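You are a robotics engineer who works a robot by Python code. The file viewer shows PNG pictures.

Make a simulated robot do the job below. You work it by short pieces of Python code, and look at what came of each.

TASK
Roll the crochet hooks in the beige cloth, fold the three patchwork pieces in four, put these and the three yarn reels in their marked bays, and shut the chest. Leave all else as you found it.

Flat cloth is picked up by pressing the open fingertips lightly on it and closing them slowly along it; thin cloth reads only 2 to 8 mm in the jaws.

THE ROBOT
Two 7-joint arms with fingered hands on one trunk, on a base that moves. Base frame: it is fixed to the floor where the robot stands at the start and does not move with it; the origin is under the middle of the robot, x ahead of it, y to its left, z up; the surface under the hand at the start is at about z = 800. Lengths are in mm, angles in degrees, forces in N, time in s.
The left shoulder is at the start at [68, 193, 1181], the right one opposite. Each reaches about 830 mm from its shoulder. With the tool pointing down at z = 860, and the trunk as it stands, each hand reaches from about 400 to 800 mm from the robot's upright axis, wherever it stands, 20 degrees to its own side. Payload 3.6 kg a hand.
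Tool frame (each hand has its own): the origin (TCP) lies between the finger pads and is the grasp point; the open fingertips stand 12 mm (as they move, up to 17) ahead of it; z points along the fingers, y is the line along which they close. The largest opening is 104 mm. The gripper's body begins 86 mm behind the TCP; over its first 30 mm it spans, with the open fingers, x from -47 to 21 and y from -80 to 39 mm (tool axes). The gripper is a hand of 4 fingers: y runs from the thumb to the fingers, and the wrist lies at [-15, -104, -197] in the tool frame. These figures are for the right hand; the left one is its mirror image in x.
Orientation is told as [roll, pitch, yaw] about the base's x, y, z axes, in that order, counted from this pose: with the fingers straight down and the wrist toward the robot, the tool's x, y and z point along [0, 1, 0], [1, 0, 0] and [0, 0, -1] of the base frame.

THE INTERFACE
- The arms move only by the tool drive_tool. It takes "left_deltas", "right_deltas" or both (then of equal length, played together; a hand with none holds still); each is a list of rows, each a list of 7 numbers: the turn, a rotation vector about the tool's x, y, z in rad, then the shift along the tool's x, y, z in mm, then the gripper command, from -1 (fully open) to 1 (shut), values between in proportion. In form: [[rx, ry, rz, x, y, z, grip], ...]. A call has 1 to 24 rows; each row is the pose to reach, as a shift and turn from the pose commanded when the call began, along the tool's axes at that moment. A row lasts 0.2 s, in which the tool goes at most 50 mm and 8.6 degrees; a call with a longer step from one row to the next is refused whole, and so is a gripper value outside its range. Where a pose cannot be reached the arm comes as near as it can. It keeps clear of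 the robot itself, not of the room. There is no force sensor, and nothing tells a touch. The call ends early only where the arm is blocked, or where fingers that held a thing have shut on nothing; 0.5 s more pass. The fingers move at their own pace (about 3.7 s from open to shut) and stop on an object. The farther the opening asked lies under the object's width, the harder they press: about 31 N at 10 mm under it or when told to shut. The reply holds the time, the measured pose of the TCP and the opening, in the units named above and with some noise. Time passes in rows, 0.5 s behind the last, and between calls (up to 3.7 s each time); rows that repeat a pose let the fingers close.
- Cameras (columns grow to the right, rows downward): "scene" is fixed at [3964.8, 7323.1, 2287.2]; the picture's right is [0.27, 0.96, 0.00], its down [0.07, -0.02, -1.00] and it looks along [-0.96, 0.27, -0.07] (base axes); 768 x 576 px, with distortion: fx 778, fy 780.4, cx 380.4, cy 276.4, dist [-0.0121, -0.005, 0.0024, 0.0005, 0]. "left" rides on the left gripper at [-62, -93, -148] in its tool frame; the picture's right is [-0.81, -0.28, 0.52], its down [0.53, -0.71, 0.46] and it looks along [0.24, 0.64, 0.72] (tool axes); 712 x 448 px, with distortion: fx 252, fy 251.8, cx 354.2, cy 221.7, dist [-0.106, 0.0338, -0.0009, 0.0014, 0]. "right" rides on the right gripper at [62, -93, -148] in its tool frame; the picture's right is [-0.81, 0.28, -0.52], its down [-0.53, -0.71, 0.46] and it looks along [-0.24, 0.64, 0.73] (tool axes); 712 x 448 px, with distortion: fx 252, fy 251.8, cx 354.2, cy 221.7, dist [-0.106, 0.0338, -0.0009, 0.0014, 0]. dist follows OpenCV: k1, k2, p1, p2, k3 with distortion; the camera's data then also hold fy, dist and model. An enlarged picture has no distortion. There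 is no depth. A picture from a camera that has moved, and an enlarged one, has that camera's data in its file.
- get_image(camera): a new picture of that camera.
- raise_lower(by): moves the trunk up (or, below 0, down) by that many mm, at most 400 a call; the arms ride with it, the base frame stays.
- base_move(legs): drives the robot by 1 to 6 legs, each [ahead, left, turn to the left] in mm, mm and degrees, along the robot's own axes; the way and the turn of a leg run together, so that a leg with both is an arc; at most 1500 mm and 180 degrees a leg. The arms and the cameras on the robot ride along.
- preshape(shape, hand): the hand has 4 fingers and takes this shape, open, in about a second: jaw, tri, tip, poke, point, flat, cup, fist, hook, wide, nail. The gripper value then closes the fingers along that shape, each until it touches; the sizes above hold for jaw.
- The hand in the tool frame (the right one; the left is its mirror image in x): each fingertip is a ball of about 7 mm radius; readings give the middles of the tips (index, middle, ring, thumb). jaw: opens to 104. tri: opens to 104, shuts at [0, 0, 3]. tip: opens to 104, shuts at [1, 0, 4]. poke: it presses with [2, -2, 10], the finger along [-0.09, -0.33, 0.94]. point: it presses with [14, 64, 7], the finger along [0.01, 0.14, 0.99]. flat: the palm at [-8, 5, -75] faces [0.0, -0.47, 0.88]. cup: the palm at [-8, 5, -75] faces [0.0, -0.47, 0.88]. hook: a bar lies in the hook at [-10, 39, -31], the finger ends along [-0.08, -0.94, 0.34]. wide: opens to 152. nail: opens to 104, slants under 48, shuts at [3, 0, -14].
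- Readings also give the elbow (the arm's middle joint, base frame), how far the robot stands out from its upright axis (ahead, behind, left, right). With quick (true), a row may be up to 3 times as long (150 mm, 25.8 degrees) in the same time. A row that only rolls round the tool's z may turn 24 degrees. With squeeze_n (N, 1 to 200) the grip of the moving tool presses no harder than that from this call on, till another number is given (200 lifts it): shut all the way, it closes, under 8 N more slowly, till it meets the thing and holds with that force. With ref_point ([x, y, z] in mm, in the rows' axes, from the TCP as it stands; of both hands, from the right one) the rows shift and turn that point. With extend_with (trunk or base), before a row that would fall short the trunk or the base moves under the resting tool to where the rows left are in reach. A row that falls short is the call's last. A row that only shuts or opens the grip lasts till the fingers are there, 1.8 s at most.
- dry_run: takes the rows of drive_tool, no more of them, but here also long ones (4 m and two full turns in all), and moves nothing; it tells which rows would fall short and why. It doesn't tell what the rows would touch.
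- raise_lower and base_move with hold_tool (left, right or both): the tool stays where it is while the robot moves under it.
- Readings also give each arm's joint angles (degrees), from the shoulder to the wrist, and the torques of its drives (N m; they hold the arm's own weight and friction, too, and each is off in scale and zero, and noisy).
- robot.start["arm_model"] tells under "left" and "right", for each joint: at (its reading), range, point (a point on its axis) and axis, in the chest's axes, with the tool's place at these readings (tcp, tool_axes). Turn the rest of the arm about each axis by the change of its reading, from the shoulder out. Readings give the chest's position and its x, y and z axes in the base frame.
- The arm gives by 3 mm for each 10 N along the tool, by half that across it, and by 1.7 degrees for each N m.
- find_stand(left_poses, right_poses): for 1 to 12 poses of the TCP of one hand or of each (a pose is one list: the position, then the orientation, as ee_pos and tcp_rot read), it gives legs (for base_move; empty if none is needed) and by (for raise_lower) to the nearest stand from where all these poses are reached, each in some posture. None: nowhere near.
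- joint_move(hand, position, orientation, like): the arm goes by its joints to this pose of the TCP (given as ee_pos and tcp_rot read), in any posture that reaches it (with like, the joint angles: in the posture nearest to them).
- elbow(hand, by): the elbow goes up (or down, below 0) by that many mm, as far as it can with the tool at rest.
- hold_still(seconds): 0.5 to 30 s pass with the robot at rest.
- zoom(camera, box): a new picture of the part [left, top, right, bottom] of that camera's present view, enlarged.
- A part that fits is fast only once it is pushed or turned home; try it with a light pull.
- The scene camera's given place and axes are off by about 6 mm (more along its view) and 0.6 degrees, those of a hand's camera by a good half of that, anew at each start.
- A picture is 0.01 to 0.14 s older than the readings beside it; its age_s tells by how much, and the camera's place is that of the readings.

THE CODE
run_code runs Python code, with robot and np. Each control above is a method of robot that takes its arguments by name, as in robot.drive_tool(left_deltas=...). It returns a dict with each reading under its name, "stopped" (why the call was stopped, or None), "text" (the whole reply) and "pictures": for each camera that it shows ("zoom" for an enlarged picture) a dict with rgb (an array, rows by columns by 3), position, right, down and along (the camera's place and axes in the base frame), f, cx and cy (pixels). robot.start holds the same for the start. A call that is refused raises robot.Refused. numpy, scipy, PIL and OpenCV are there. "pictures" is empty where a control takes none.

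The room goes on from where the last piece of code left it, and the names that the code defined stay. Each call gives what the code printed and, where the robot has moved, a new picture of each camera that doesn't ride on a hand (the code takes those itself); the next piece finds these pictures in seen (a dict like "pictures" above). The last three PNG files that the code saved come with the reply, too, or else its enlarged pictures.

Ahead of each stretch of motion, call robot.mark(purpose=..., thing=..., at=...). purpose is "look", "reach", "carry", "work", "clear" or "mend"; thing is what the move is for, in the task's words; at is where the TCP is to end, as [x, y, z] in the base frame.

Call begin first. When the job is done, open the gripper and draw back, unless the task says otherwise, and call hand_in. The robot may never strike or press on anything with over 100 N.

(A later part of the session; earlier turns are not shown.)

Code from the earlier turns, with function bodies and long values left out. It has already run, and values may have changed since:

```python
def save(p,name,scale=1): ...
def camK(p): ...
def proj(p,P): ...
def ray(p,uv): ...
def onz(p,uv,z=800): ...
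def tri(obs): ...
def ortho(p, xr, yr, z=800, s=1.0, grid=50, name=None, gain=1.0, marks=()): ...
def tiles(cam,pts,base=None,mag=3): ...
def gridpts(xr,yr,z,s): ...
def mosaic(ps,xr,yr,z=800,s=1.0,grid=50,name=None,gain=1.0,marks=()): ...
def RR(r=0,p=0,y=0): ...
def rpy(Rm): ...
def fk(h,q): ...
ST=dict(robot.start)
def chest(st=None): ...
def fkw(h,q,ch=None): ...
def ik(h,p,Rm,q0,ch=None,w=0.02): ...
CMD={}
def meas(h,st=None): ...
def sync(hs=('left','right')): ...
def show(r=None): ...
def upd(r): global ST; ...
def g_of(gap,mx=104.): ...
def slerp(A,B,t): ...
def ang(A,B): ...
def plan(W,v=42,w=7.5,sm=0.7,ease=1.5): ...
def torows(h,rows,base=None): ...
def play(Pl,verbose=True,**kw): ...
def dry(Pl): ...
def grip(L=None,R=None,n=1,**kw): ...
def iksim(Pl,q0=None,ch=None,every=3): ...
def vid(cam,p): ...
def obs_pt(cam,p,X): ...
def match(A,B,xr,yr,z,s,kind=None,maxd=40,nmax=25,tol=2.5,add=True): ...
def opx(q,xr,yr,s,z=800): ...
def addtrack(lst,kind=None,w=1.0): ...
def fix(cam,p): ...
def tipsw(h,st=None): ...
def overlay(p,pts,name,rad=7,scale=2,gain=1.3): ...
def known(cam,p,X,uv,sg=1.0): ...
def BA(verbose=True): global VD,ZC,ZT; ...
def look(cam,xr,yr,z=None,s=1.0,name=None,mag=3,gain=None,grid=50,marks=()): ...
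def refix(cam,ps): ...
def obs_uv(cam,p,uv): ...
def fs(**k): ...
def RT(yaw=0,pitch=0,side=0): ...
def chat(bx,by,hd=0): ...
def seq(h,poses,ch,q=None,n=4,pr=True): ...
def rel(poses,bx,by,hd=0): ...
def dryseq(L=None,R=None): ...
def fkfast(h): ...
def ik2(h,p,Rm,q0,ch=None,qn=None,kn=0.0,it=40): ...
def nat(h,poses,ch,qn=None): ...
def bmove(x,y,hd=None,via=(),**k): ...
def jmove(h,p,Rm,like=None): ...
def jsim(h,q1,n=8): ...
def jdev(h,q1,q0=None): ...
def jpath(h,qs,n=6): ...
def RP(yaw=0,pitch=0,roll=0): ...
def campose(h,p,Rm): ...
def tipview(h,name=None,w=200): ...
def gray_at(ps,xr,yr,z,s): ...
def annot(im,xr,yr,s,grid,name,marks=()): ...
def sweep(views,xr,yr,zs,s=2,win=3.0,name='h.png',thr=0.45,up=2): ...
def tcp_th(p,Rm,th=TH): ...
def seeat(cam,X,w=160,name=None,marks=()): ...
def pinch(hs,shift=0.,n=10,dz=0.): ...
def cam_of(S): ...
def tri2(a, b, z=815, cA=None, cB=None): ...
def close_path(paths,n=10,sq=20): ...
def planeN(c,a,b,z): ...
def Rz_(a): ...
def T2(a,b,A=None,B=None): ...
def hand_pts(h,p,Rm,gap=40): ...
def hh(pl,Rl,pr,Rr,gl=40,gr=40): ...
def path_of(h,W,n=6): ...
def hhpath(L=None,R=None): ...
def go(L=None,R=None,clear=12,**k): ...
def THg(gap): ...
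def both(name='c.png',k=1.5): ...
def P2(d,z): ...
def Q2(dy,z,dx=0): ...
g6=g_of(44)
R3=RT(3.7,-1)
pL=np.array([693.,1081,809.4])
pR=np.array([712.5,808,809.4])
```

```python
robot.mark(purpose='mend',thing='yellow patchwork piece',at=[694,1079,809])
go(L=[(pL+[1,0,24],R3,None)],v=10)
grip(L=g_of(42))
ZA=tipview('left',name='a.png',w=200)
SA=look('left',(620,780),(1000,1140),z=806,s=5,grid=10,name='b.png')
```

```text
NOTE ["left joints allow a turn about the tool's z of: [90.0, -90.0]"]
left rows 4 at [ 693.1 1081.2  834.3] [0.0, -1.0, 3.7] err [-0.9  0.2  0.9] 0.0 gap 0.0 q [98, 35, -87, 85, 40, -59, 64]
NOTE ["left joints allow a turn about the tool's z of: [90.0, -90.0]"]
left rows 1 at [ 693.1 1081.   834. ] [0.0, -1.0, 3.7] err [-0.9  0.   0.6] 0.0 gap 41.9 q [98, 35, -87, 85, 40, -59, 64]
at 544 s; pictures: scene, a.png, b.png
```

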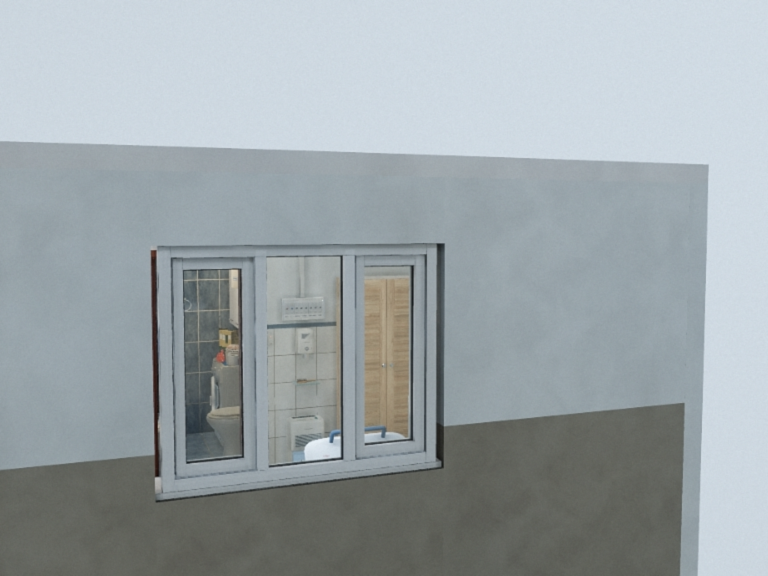

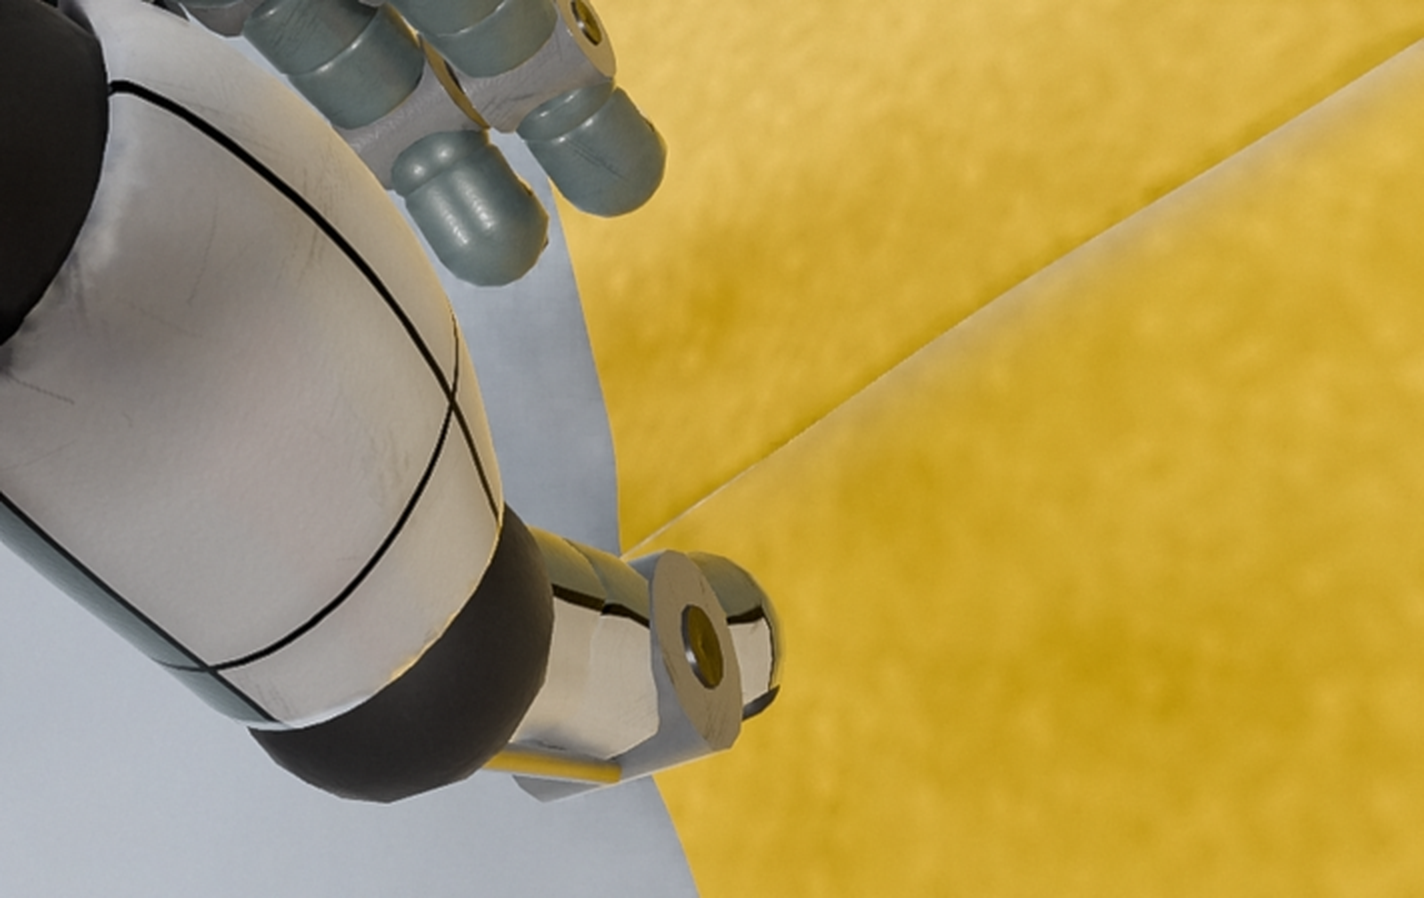

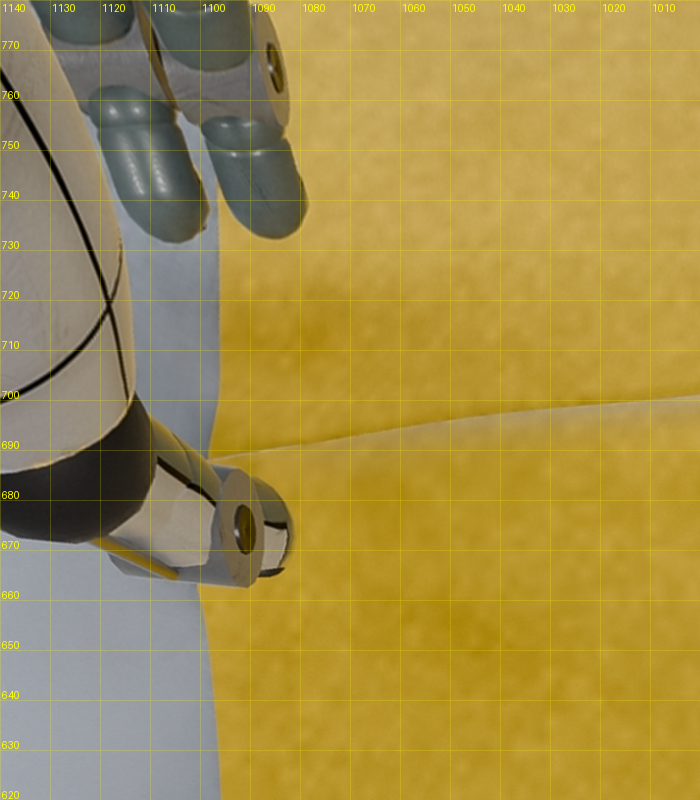

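```python
pL=np.array([695.,1078,809.2])
go(L=[(pL+[0,0,12],R3,g_of(48)),(pL,R3,None)],v=6,ease=0.8)
close_path({'left':(pL+[-6,-0.4,0],None)},n=12,sq=15)
ZA=tipview('left',name='a.png',w=160)
SA=look('left',(530,880),(760,1130),z=802,s=2.5,grid=20,name='b.png')
```

```text
NOTE ["left joints allow a turn about the tool's z of: [40.0, -90.0]"]
left rows 5 at [ 694.3 1077.6  812.2] [0.0, -1.0, 3.7] err [-0.7 -0.4  3. ] 0.0 gap 46.4 q [95, 33, -87, 82, 38, -57, 64]
left [689.1, 1077.7, 811.9] gap 8.1 [[-6.1, 10.0, 4.2], [11.0, 9.5, 2.5], [27.2, 6.0, 0.3], [-1.8, -4.8, 1.0]]
at 549 s; pictures: scene, a.png, b.png
```

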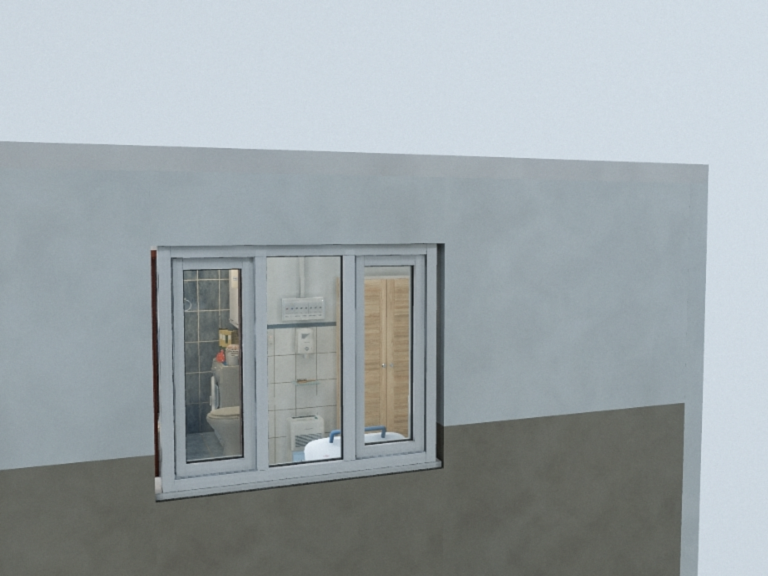

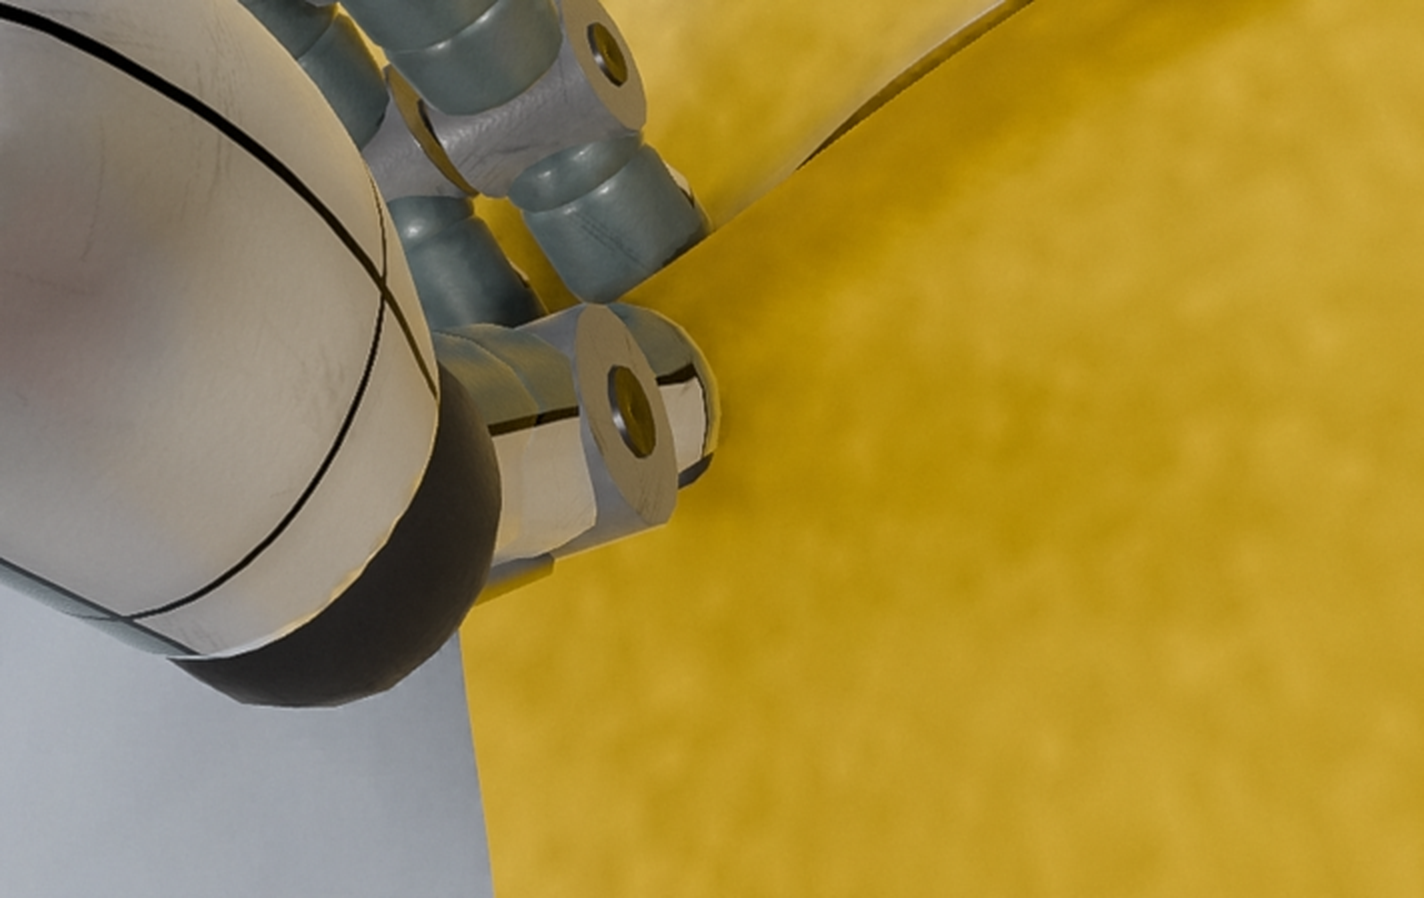

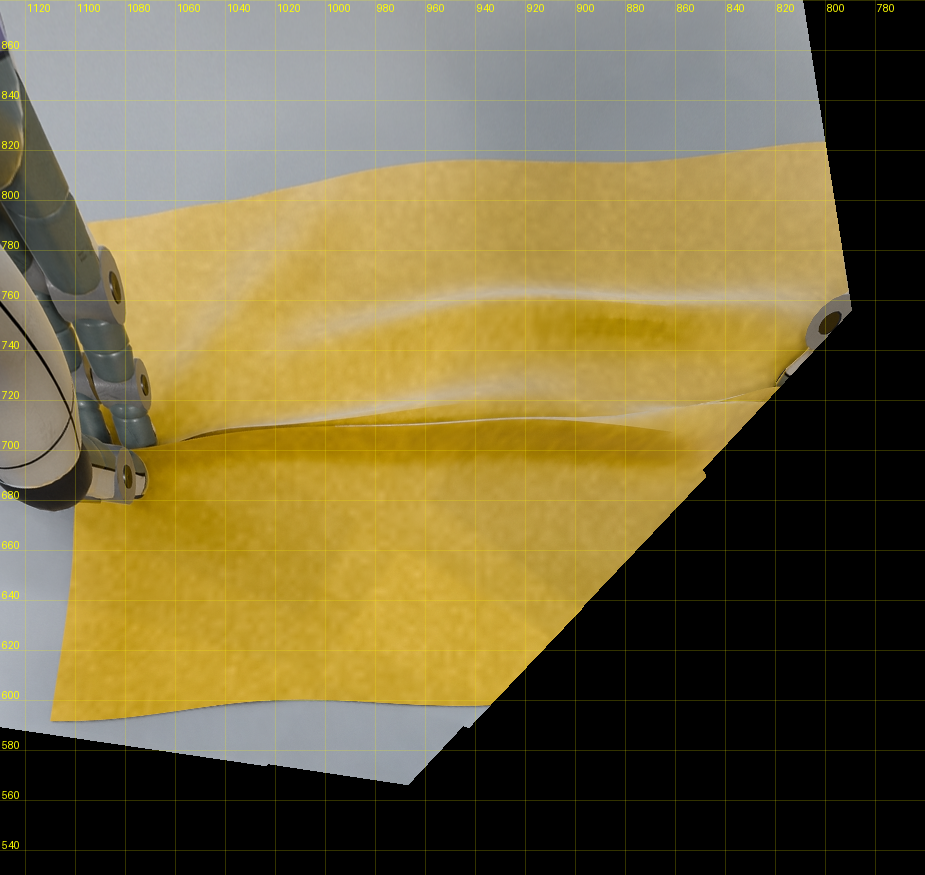

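```python
robot.mark(purpose='work',thing='yellow patchwork piece',at=[660,1078,817])
pL=CMD['left'][0].copy(); pR=CMD['right'][0].copy()
go(L=[(pL+[0,0,28],R3,None)],R=[(pR+[0,0,28],R3,None)],v=6)
both('a.png',1.3)
print(ST['left_finger_gap'],ST['right_finger_gap'])
```

```text
NOTE ["left joints allow a turn about the tool's z of: [90.0, -90.0]", "right joints allow a turn about the tool's z of: [90.0, -20.0]"]
left rows 7 at [ 688.5 1077.1  837.6] [0.0, -1.0, 3.7] err [-0.5 -0.5  0.4] 0.0 gap 5.4 q [98, 35, -88, 86, 40, -60, 65]
right rows 7 at [712.3 807.9 838.5] [0.2, -1.1, 3.5] err [-0.2 -0.1  1.1] 0.3 gap 7.0 q [118, 33, -119, 85, 50, -44, 78]
5.4 7.0
at 552 s; pictures: scene, a.png
```

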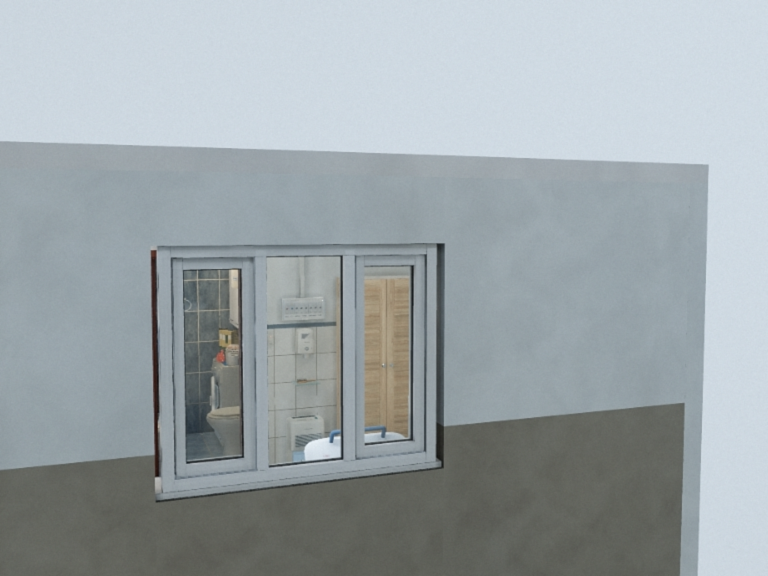

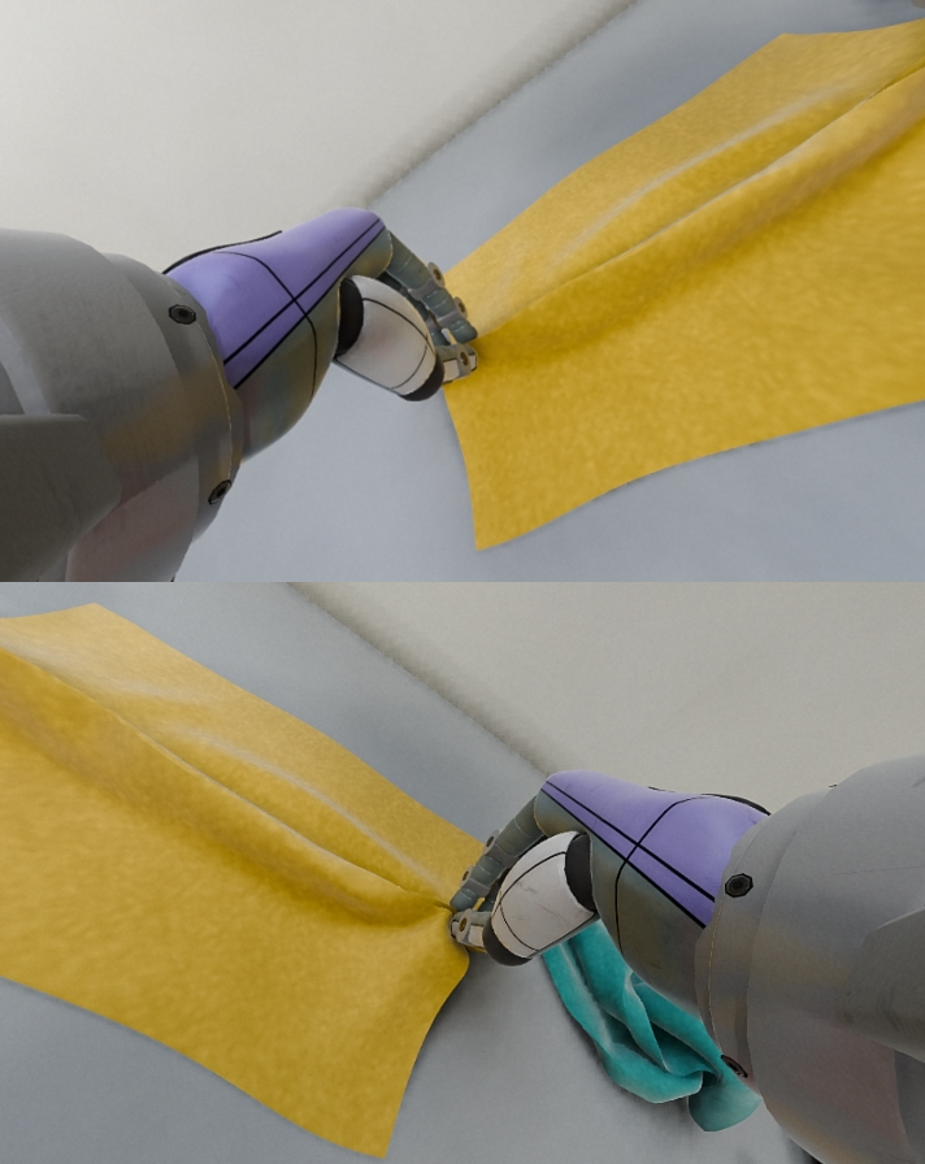

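```python
u=np.array([np.cos(np.radians(3.7)),np.sin(np.radians(3.7)),0]); n_=np.array([-u[1],u[0],0])
def P2(d,z,s=3):
    a=pL+u*d+n_*s; b=pR+u*d-n_*s; a[2]=z; b[2]=z; return a,b
W=[P2(0,900,2),P2(-20,945,3),P2(-100,962,4),P2(-155,958,4)]
go(L=[(w[0],R3,None) for w in W],R=[(w[1],R3,None) for w in W],v=16)
both()
```

```text
NOTE ["left joints allow a turn about the tool's z of: [240.0, -100.0]", "right joints allow a turn about the tool's z of: [100.0, -230.0]"]
left rows 18 at [ 533.6 1071.6  958.7] [-0.1, -1.0, 3.7] err [-0.5  0.   0.7] 0.1 gap 5.4 q [108, 52, -84, 131, 47, -85, 80]
right rows 18 at [557.3 794.4 958.6] [0.2, -1.1, 3.5] err [-0.8  0.4  0.6] 0.3 gap 7.0 q [137, 52, -118, 130, 52, -68, 89]
at 561 s; pictures: scene, c.png
```

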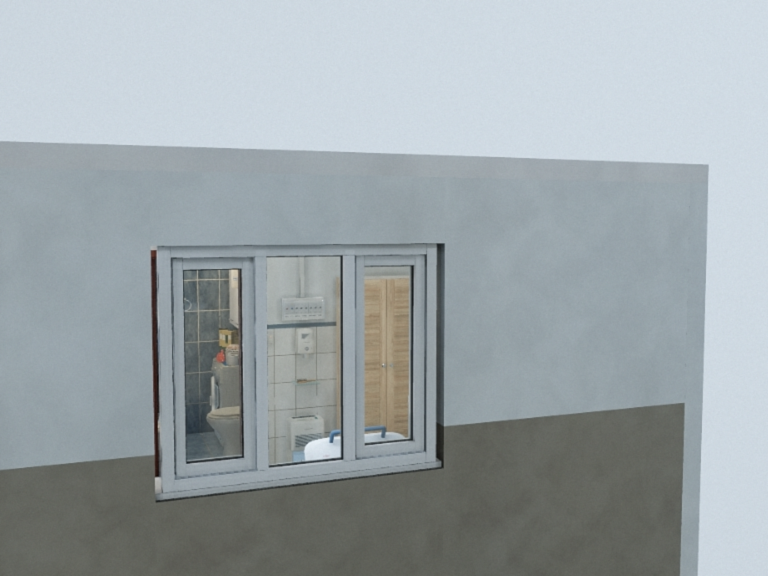

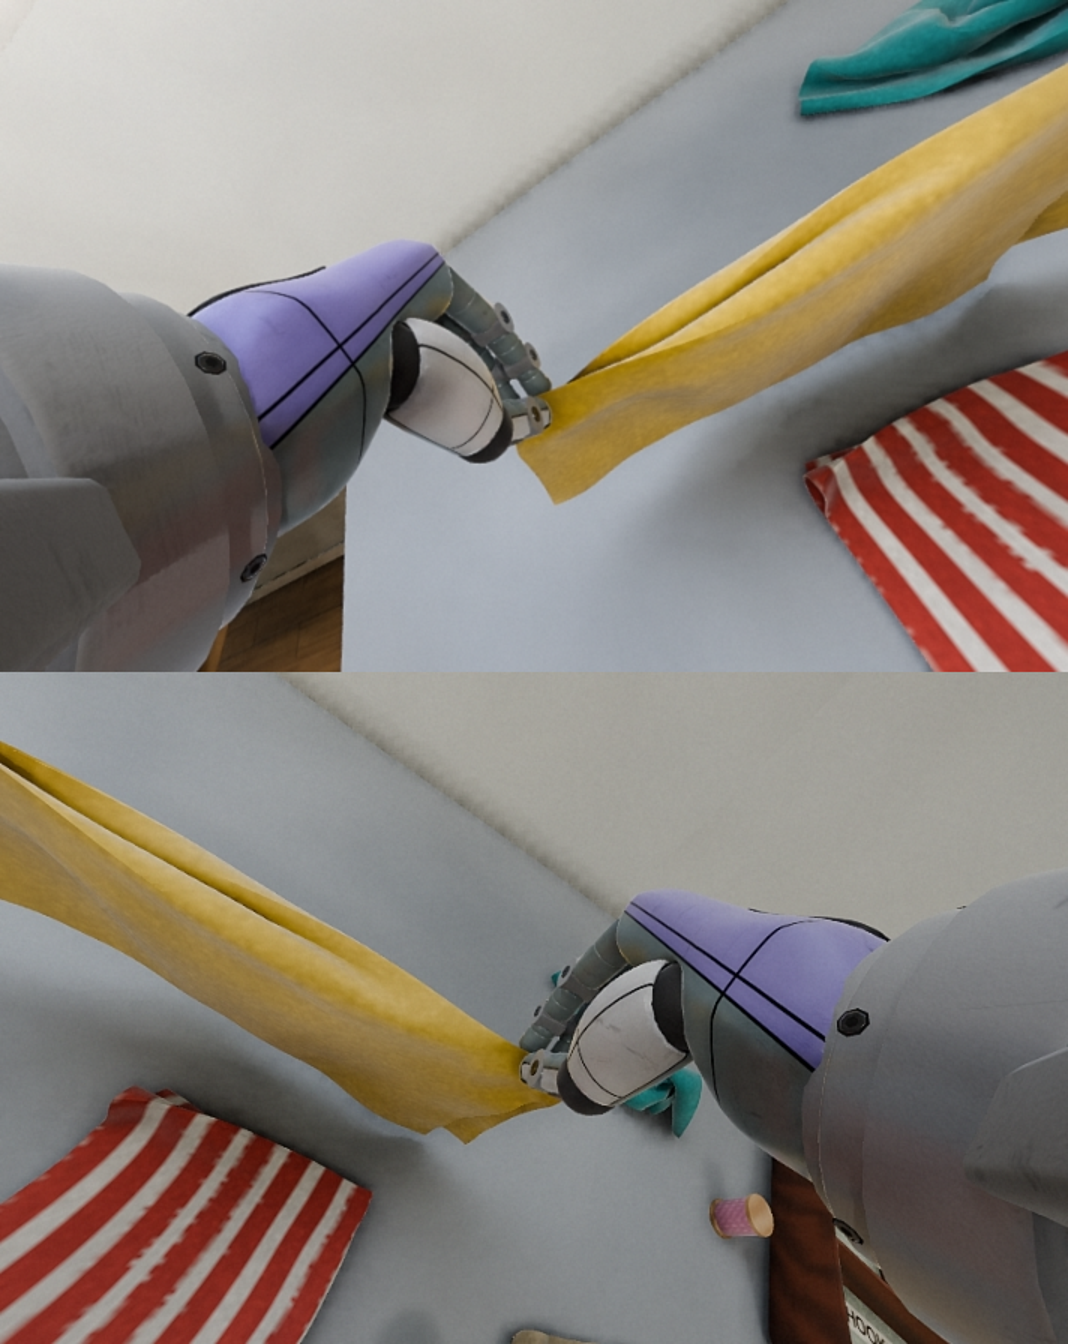

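```python
W=[P2(-160,942,4),P2(-152,924,4),P2(-82,862,4),P2(-42,828,4),P2(-30,817,4)]
Rs=[R3,R3,RT(3.7,8),RT(3.7,16),RT(3.7,18)]
go(L=[(w[0],r,None) for w,r in zip(W,Rs)],R=[(w[1],r,None) for w,r in zip(W,Rs)],v=16,sm=0.5)
SA=look('left',(480,730),(750,1130),z=804,s=2.8,grid=20,name='a.png')
SB=look('right',(480,730),(750,1130),z=804,s=2.8,grid=20,name='b.png')
both()
```

```text
NOTE ["left joints allow a turn about the tool's z of: [70.0, -70.0]", "right joints allow a turn about the tool's z of: [70.0, -70.0]"]
left rows 14 at [ 658.5 1079.1  818.1] [-0.3, 17.9, 3.5] err [-0.3 -0.6  1.1] 0.3 gap 5.1 q [99, 30, -87, 74, 62, -67, 49]
right rows 14 at [682.1 802.7 817.5] [0.4, 18.1, 3.8] err [-0.7  0.6  0.5] 0.4 gap 4.9 q [116, 28, -117, 72, 82, -50, 51]
at 580 s; pictures: scene, a.png, b.png, c.png
```

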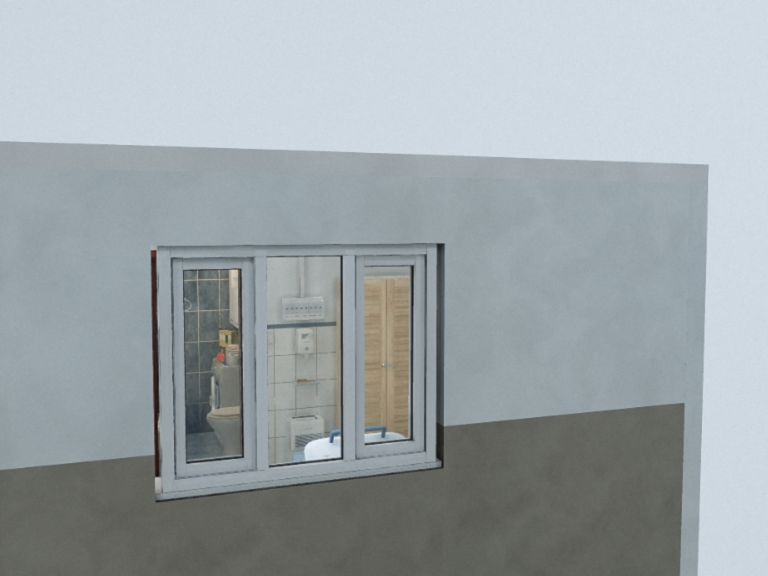

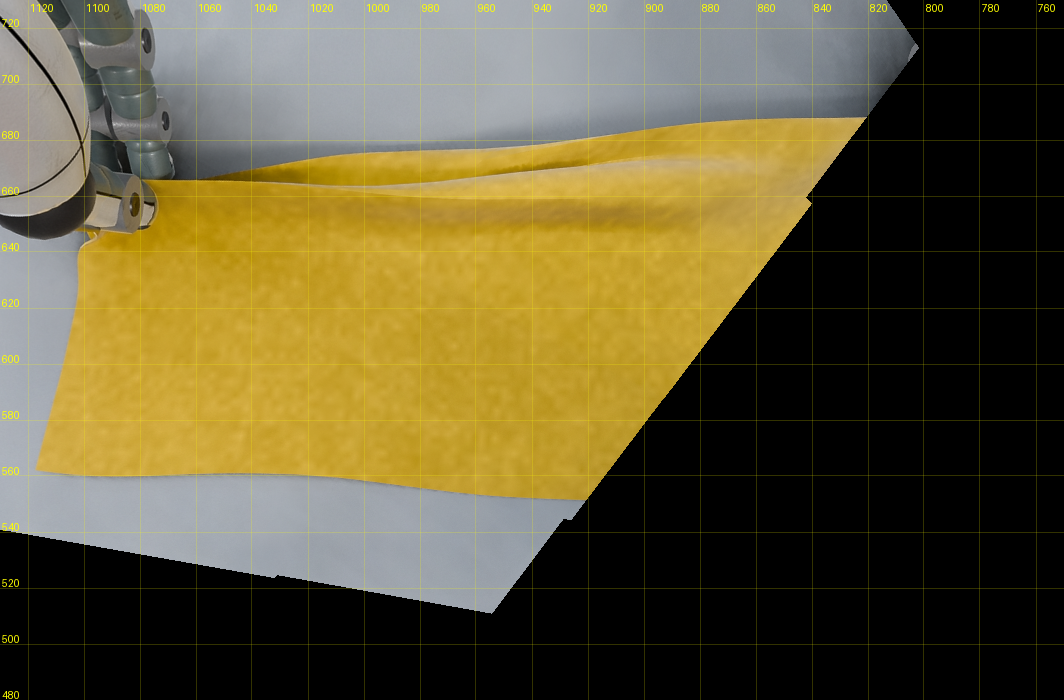

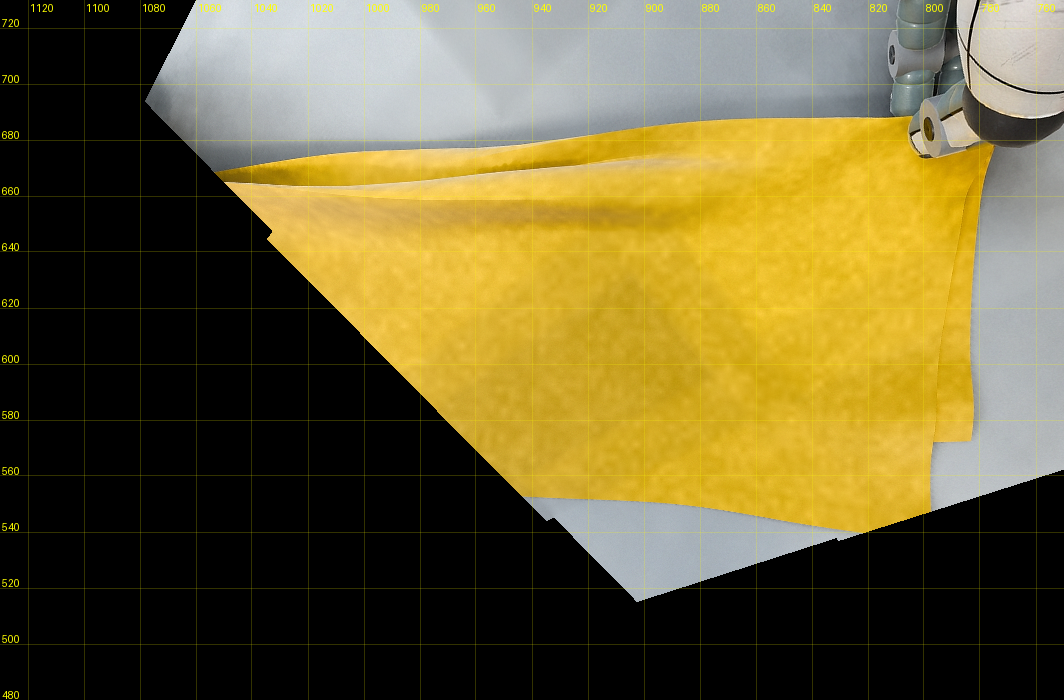

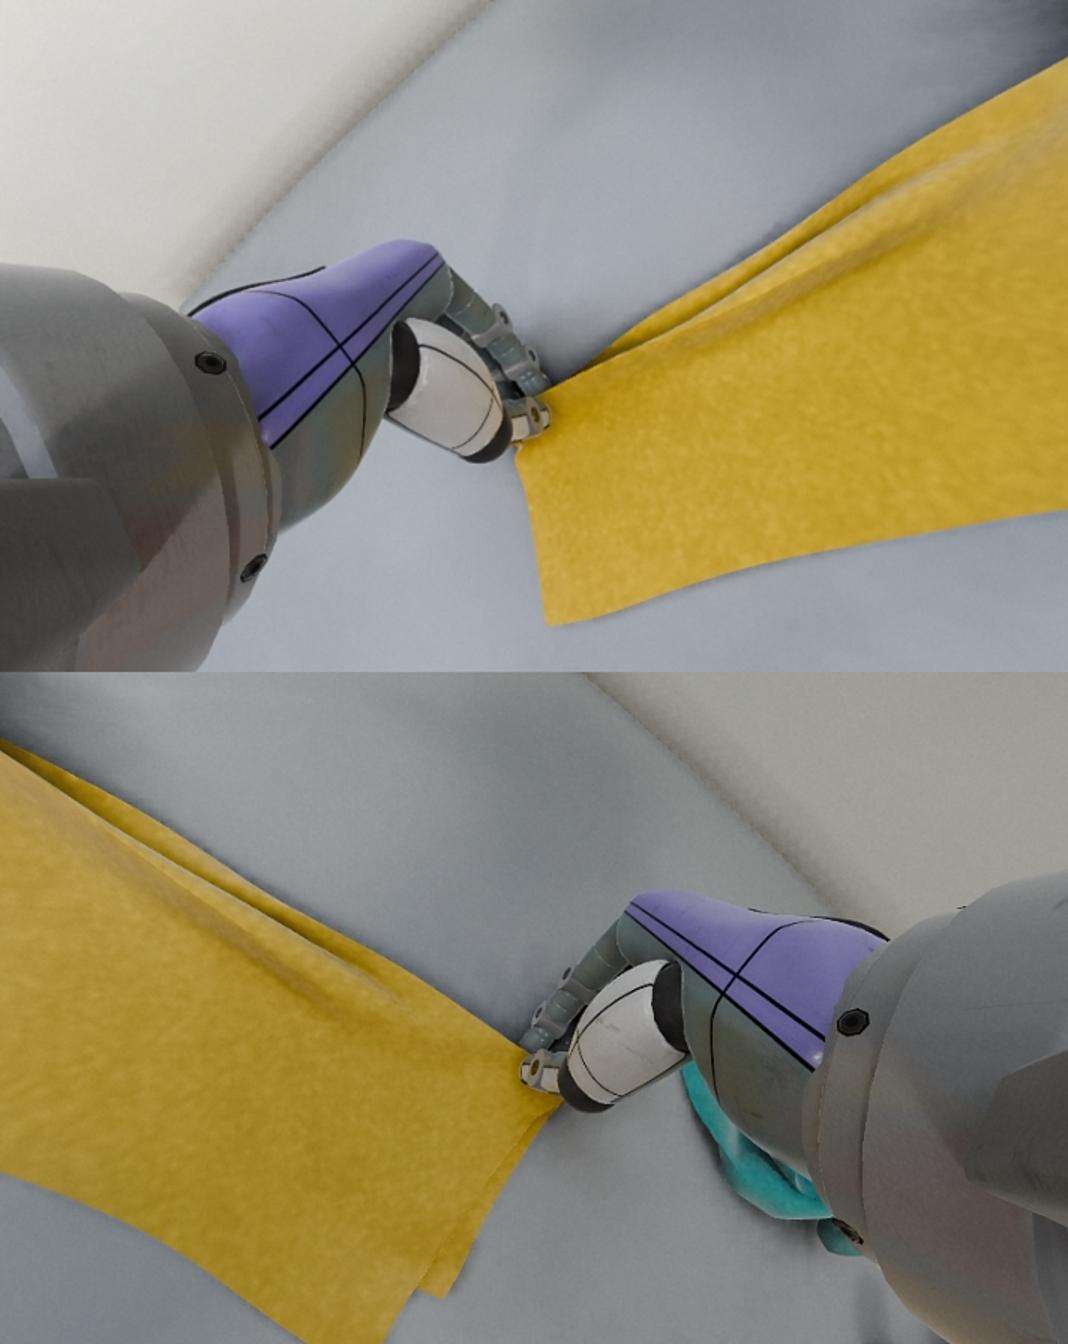

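```python
robot.mark(purpose='mend',thing='yellow patchwork piece',at=[590,1110,870])
g7=g_of(34)
grip(L=g7,R=g7)
go(L=[((668,1080,850),RT(3.7,14),None),((620,1125,885),RT(-10,0),None)],R=[((692,802,850),RT(3.7,14),None),((600,815,885),RT(35,0),None)],v=24)
SA=look('left',(490,730),(760,1150),z=804,s=2.8,grid=20,name='a.png')
SB=look('right',(490,730),(760,1150),z=804,s=2.8,grid=20,name='b.png')
H=sweep([SA,SB],(520,710),(840,1130),np.arange(797,825,0.5),s=2,win=4.0)
```

```text
NOTE ["left joints allow a turn about the tool's z of: [70.0, -70.0]", "right joints allow a turn about the tool's z of: [70.0, -70.0]"]
left rows 1 at [ 658.1 1079.3  818.3] [-0.3, 17.8, 3.5] err [-0.7 -0.4  1.3] 0.4 gap 34.6 q [99, 30, -87, 75, 62, -67, 49]
right rows 1 at [682.  802.5 818.7] [0.4, 17.9, 3.8] err [-0.8  0.4  1.7] 0.4 gap 35.4 q [116, 28, -117, 72, 82, -50, 51]
NOTE ["left joints allow a turn about the tool's z of: [140.0, -150.0]", "right joints allow a turn about the tool's z of: [140.0, -10.0]"]
left rows 8 at [ 619.6 1124.7  885.3] [0.1, -0.1, -10.0] err [-0.4 -0.3  0.3] 0.1 gap 34.6 q [101, 54, -86, 106, 50, -56, 49]
right rows 8 at [599.9 815.3 886. ] [-0.2, -0.1, 34.8] err [-0.1  0.3  1. ] 0.3 gap 32.7 q [128, 49, -122, 112, 57, -36, 50]
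at 583 s; pictures: scene, a.png, b.png, h.png
```

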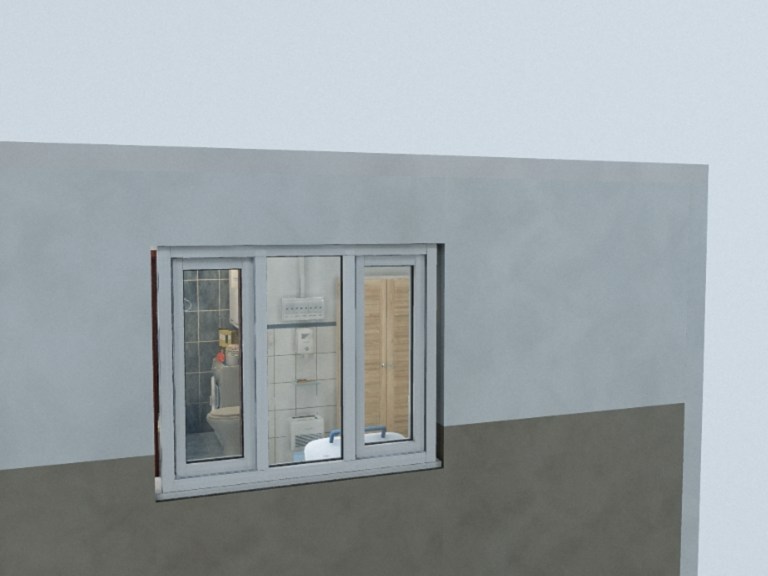

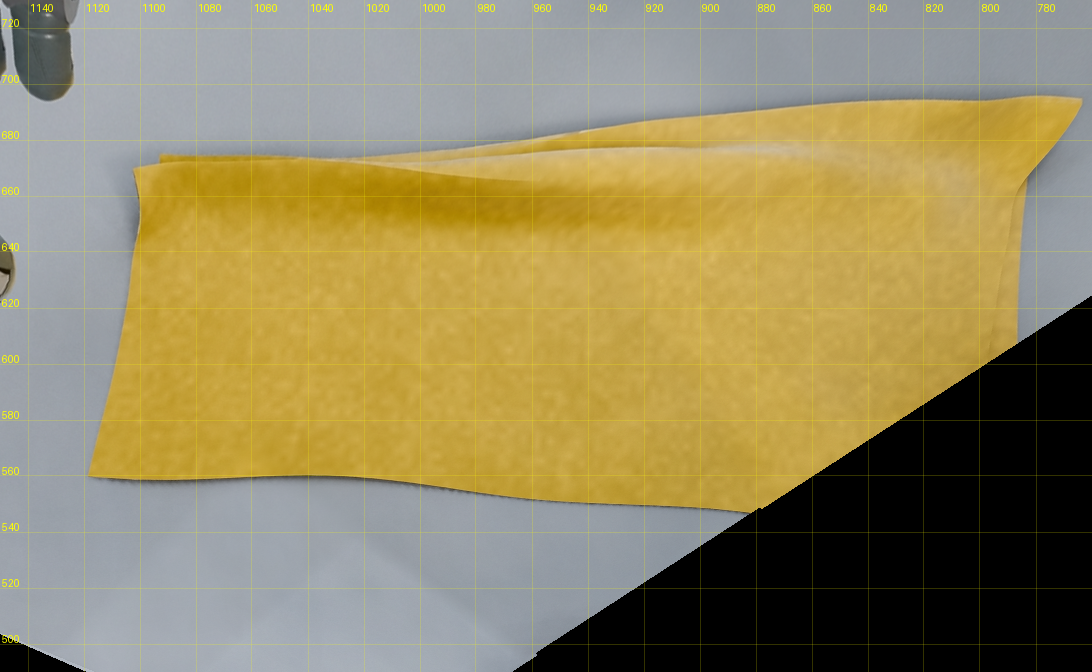

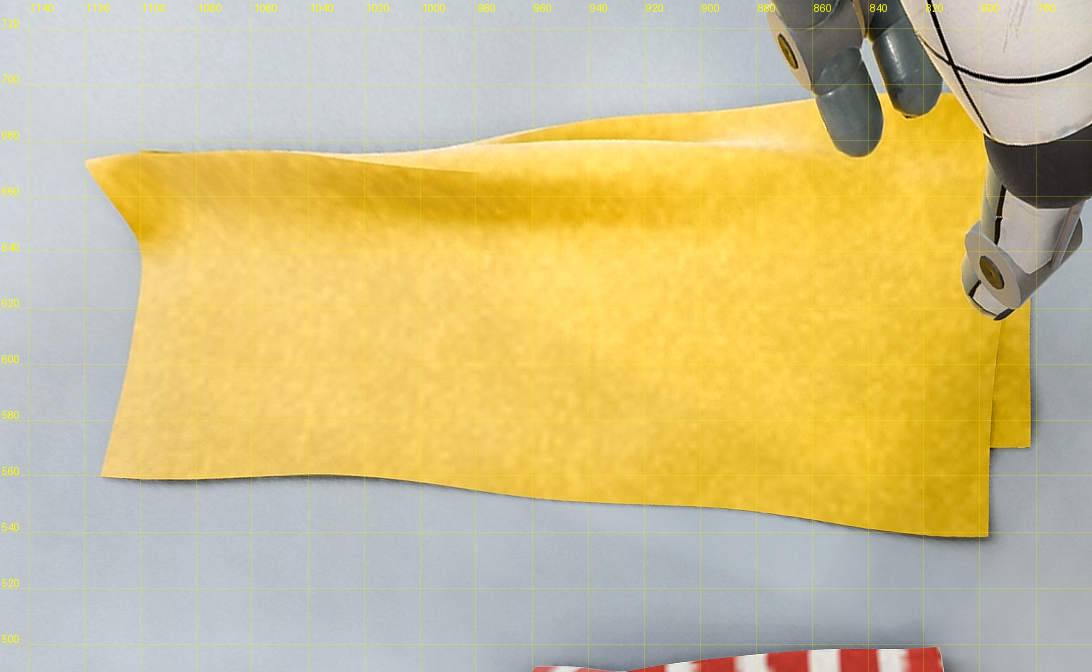

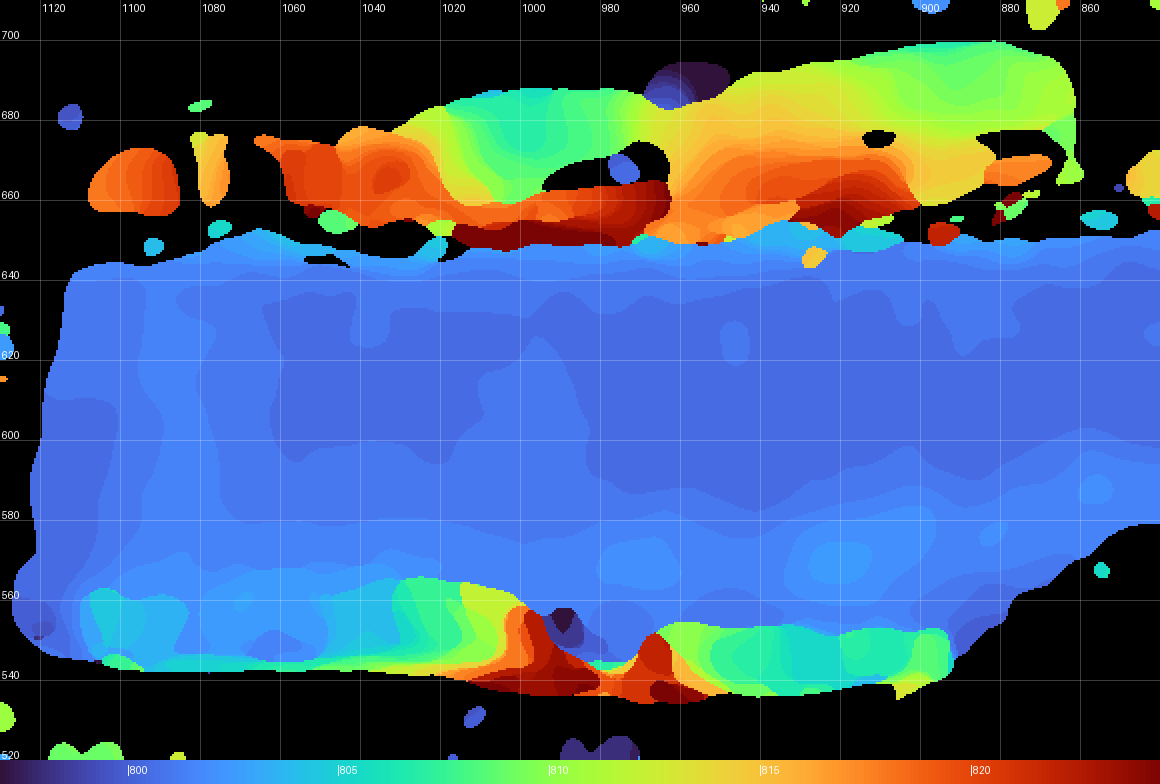

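```python
Rpin=RT(92,-1); gpin=g_of(80); TH=THg(34); Rm=RT(0,-12)
a=np.array([574,1104,807.8])
Lp=[(tcp_th(a+[4,2,25],Rm,TH),Rm,None),(tcp_th(a,Rm,TH),Rm,None)]
Rp=[((665,905,872),RT(80,0),gpin),((680,927.5,842),Rpin,gpin),((679,927.5,810.5),Rpin,gpin)]
go(L=Lp,R=Rp,test=True)
```

```text
hand clearance 105
rows 10
every row is in reach
left fingertips at the last pose, as now bent (base frame): [[621.0, 1098.0, 817.0], [621.0, 1115.0, 817.0], [622.0, 1132.0, 821.0], [572.0, 1104.0, 808.0]]
right fingertips at the last pose, as now bent (base frame): [[672.0, 951.0, 808.0], [689.0, 952.0, 808.0], [706.0, 952.0, 812.0], [679.0, 903.0, 808.0]]
at 583 s; pictures: scene
```

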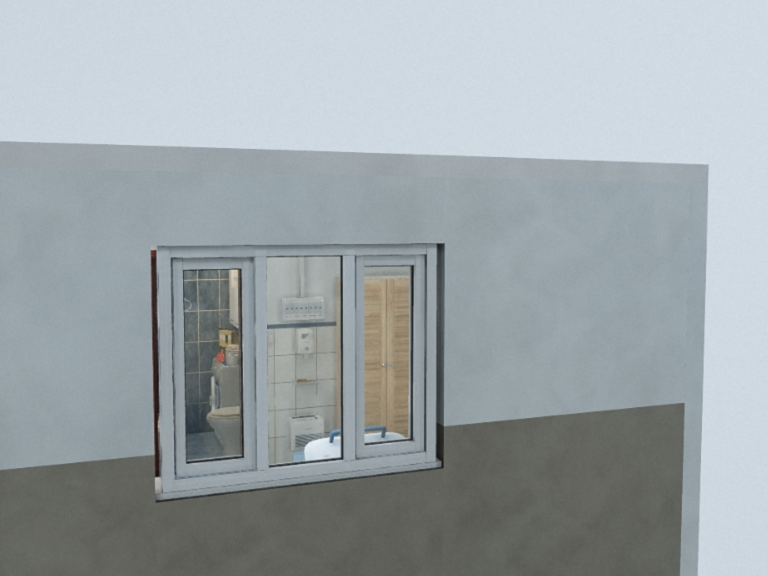

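```python
go(L=Lp,R=Rp,v=22)
go(L=[(tcp_th(a+[-28,-2,0],Rm,TH),Rm,None)],v=6,ease=0.5)
SA=look('left',(490,730),(760,1150),z=804,s=2.8,grid=20,name='a.png')
SB=look('right',(490,730),(760,1150),z=804,s=2.8,grid=20,name='b.png')
both()
```

```text
NOTE ["left joints allow a turn about the tool's z of: [50.0, -120.0]", "right joints allow a turn about the tool's z of: [30.0, -10.0]"]
left rows 10 at [ 596.3 1103.6  817.2] [0.1, -12.0, -0.2] err [-1.  -0.4  1.4] 0.2 gap 34.6 q [85, 52, -88, 113, 13, -59, 80]
right rows 10 at [678.6 928.5 812.8] [-0.1, -1.0, 92.1] err [-0.4  1.   2.3] 0.1 gap 82.4 q [102, 13, -96, 41, 126, -58, -77]
NOTE ["left joints allow a turn about the tool's z of: [60.0, -110.0]"]
left rows 6 at [ 568.5 1101.7  817.6] [0.0, -11.9, -0.1] err [-0.8 -0.3  1.8] 0.1 gap 32.9 q [83, 54, -87, 119, 10, -62, 82]
at 587 s; pictures: scene, a.png, b.png, c.png
```

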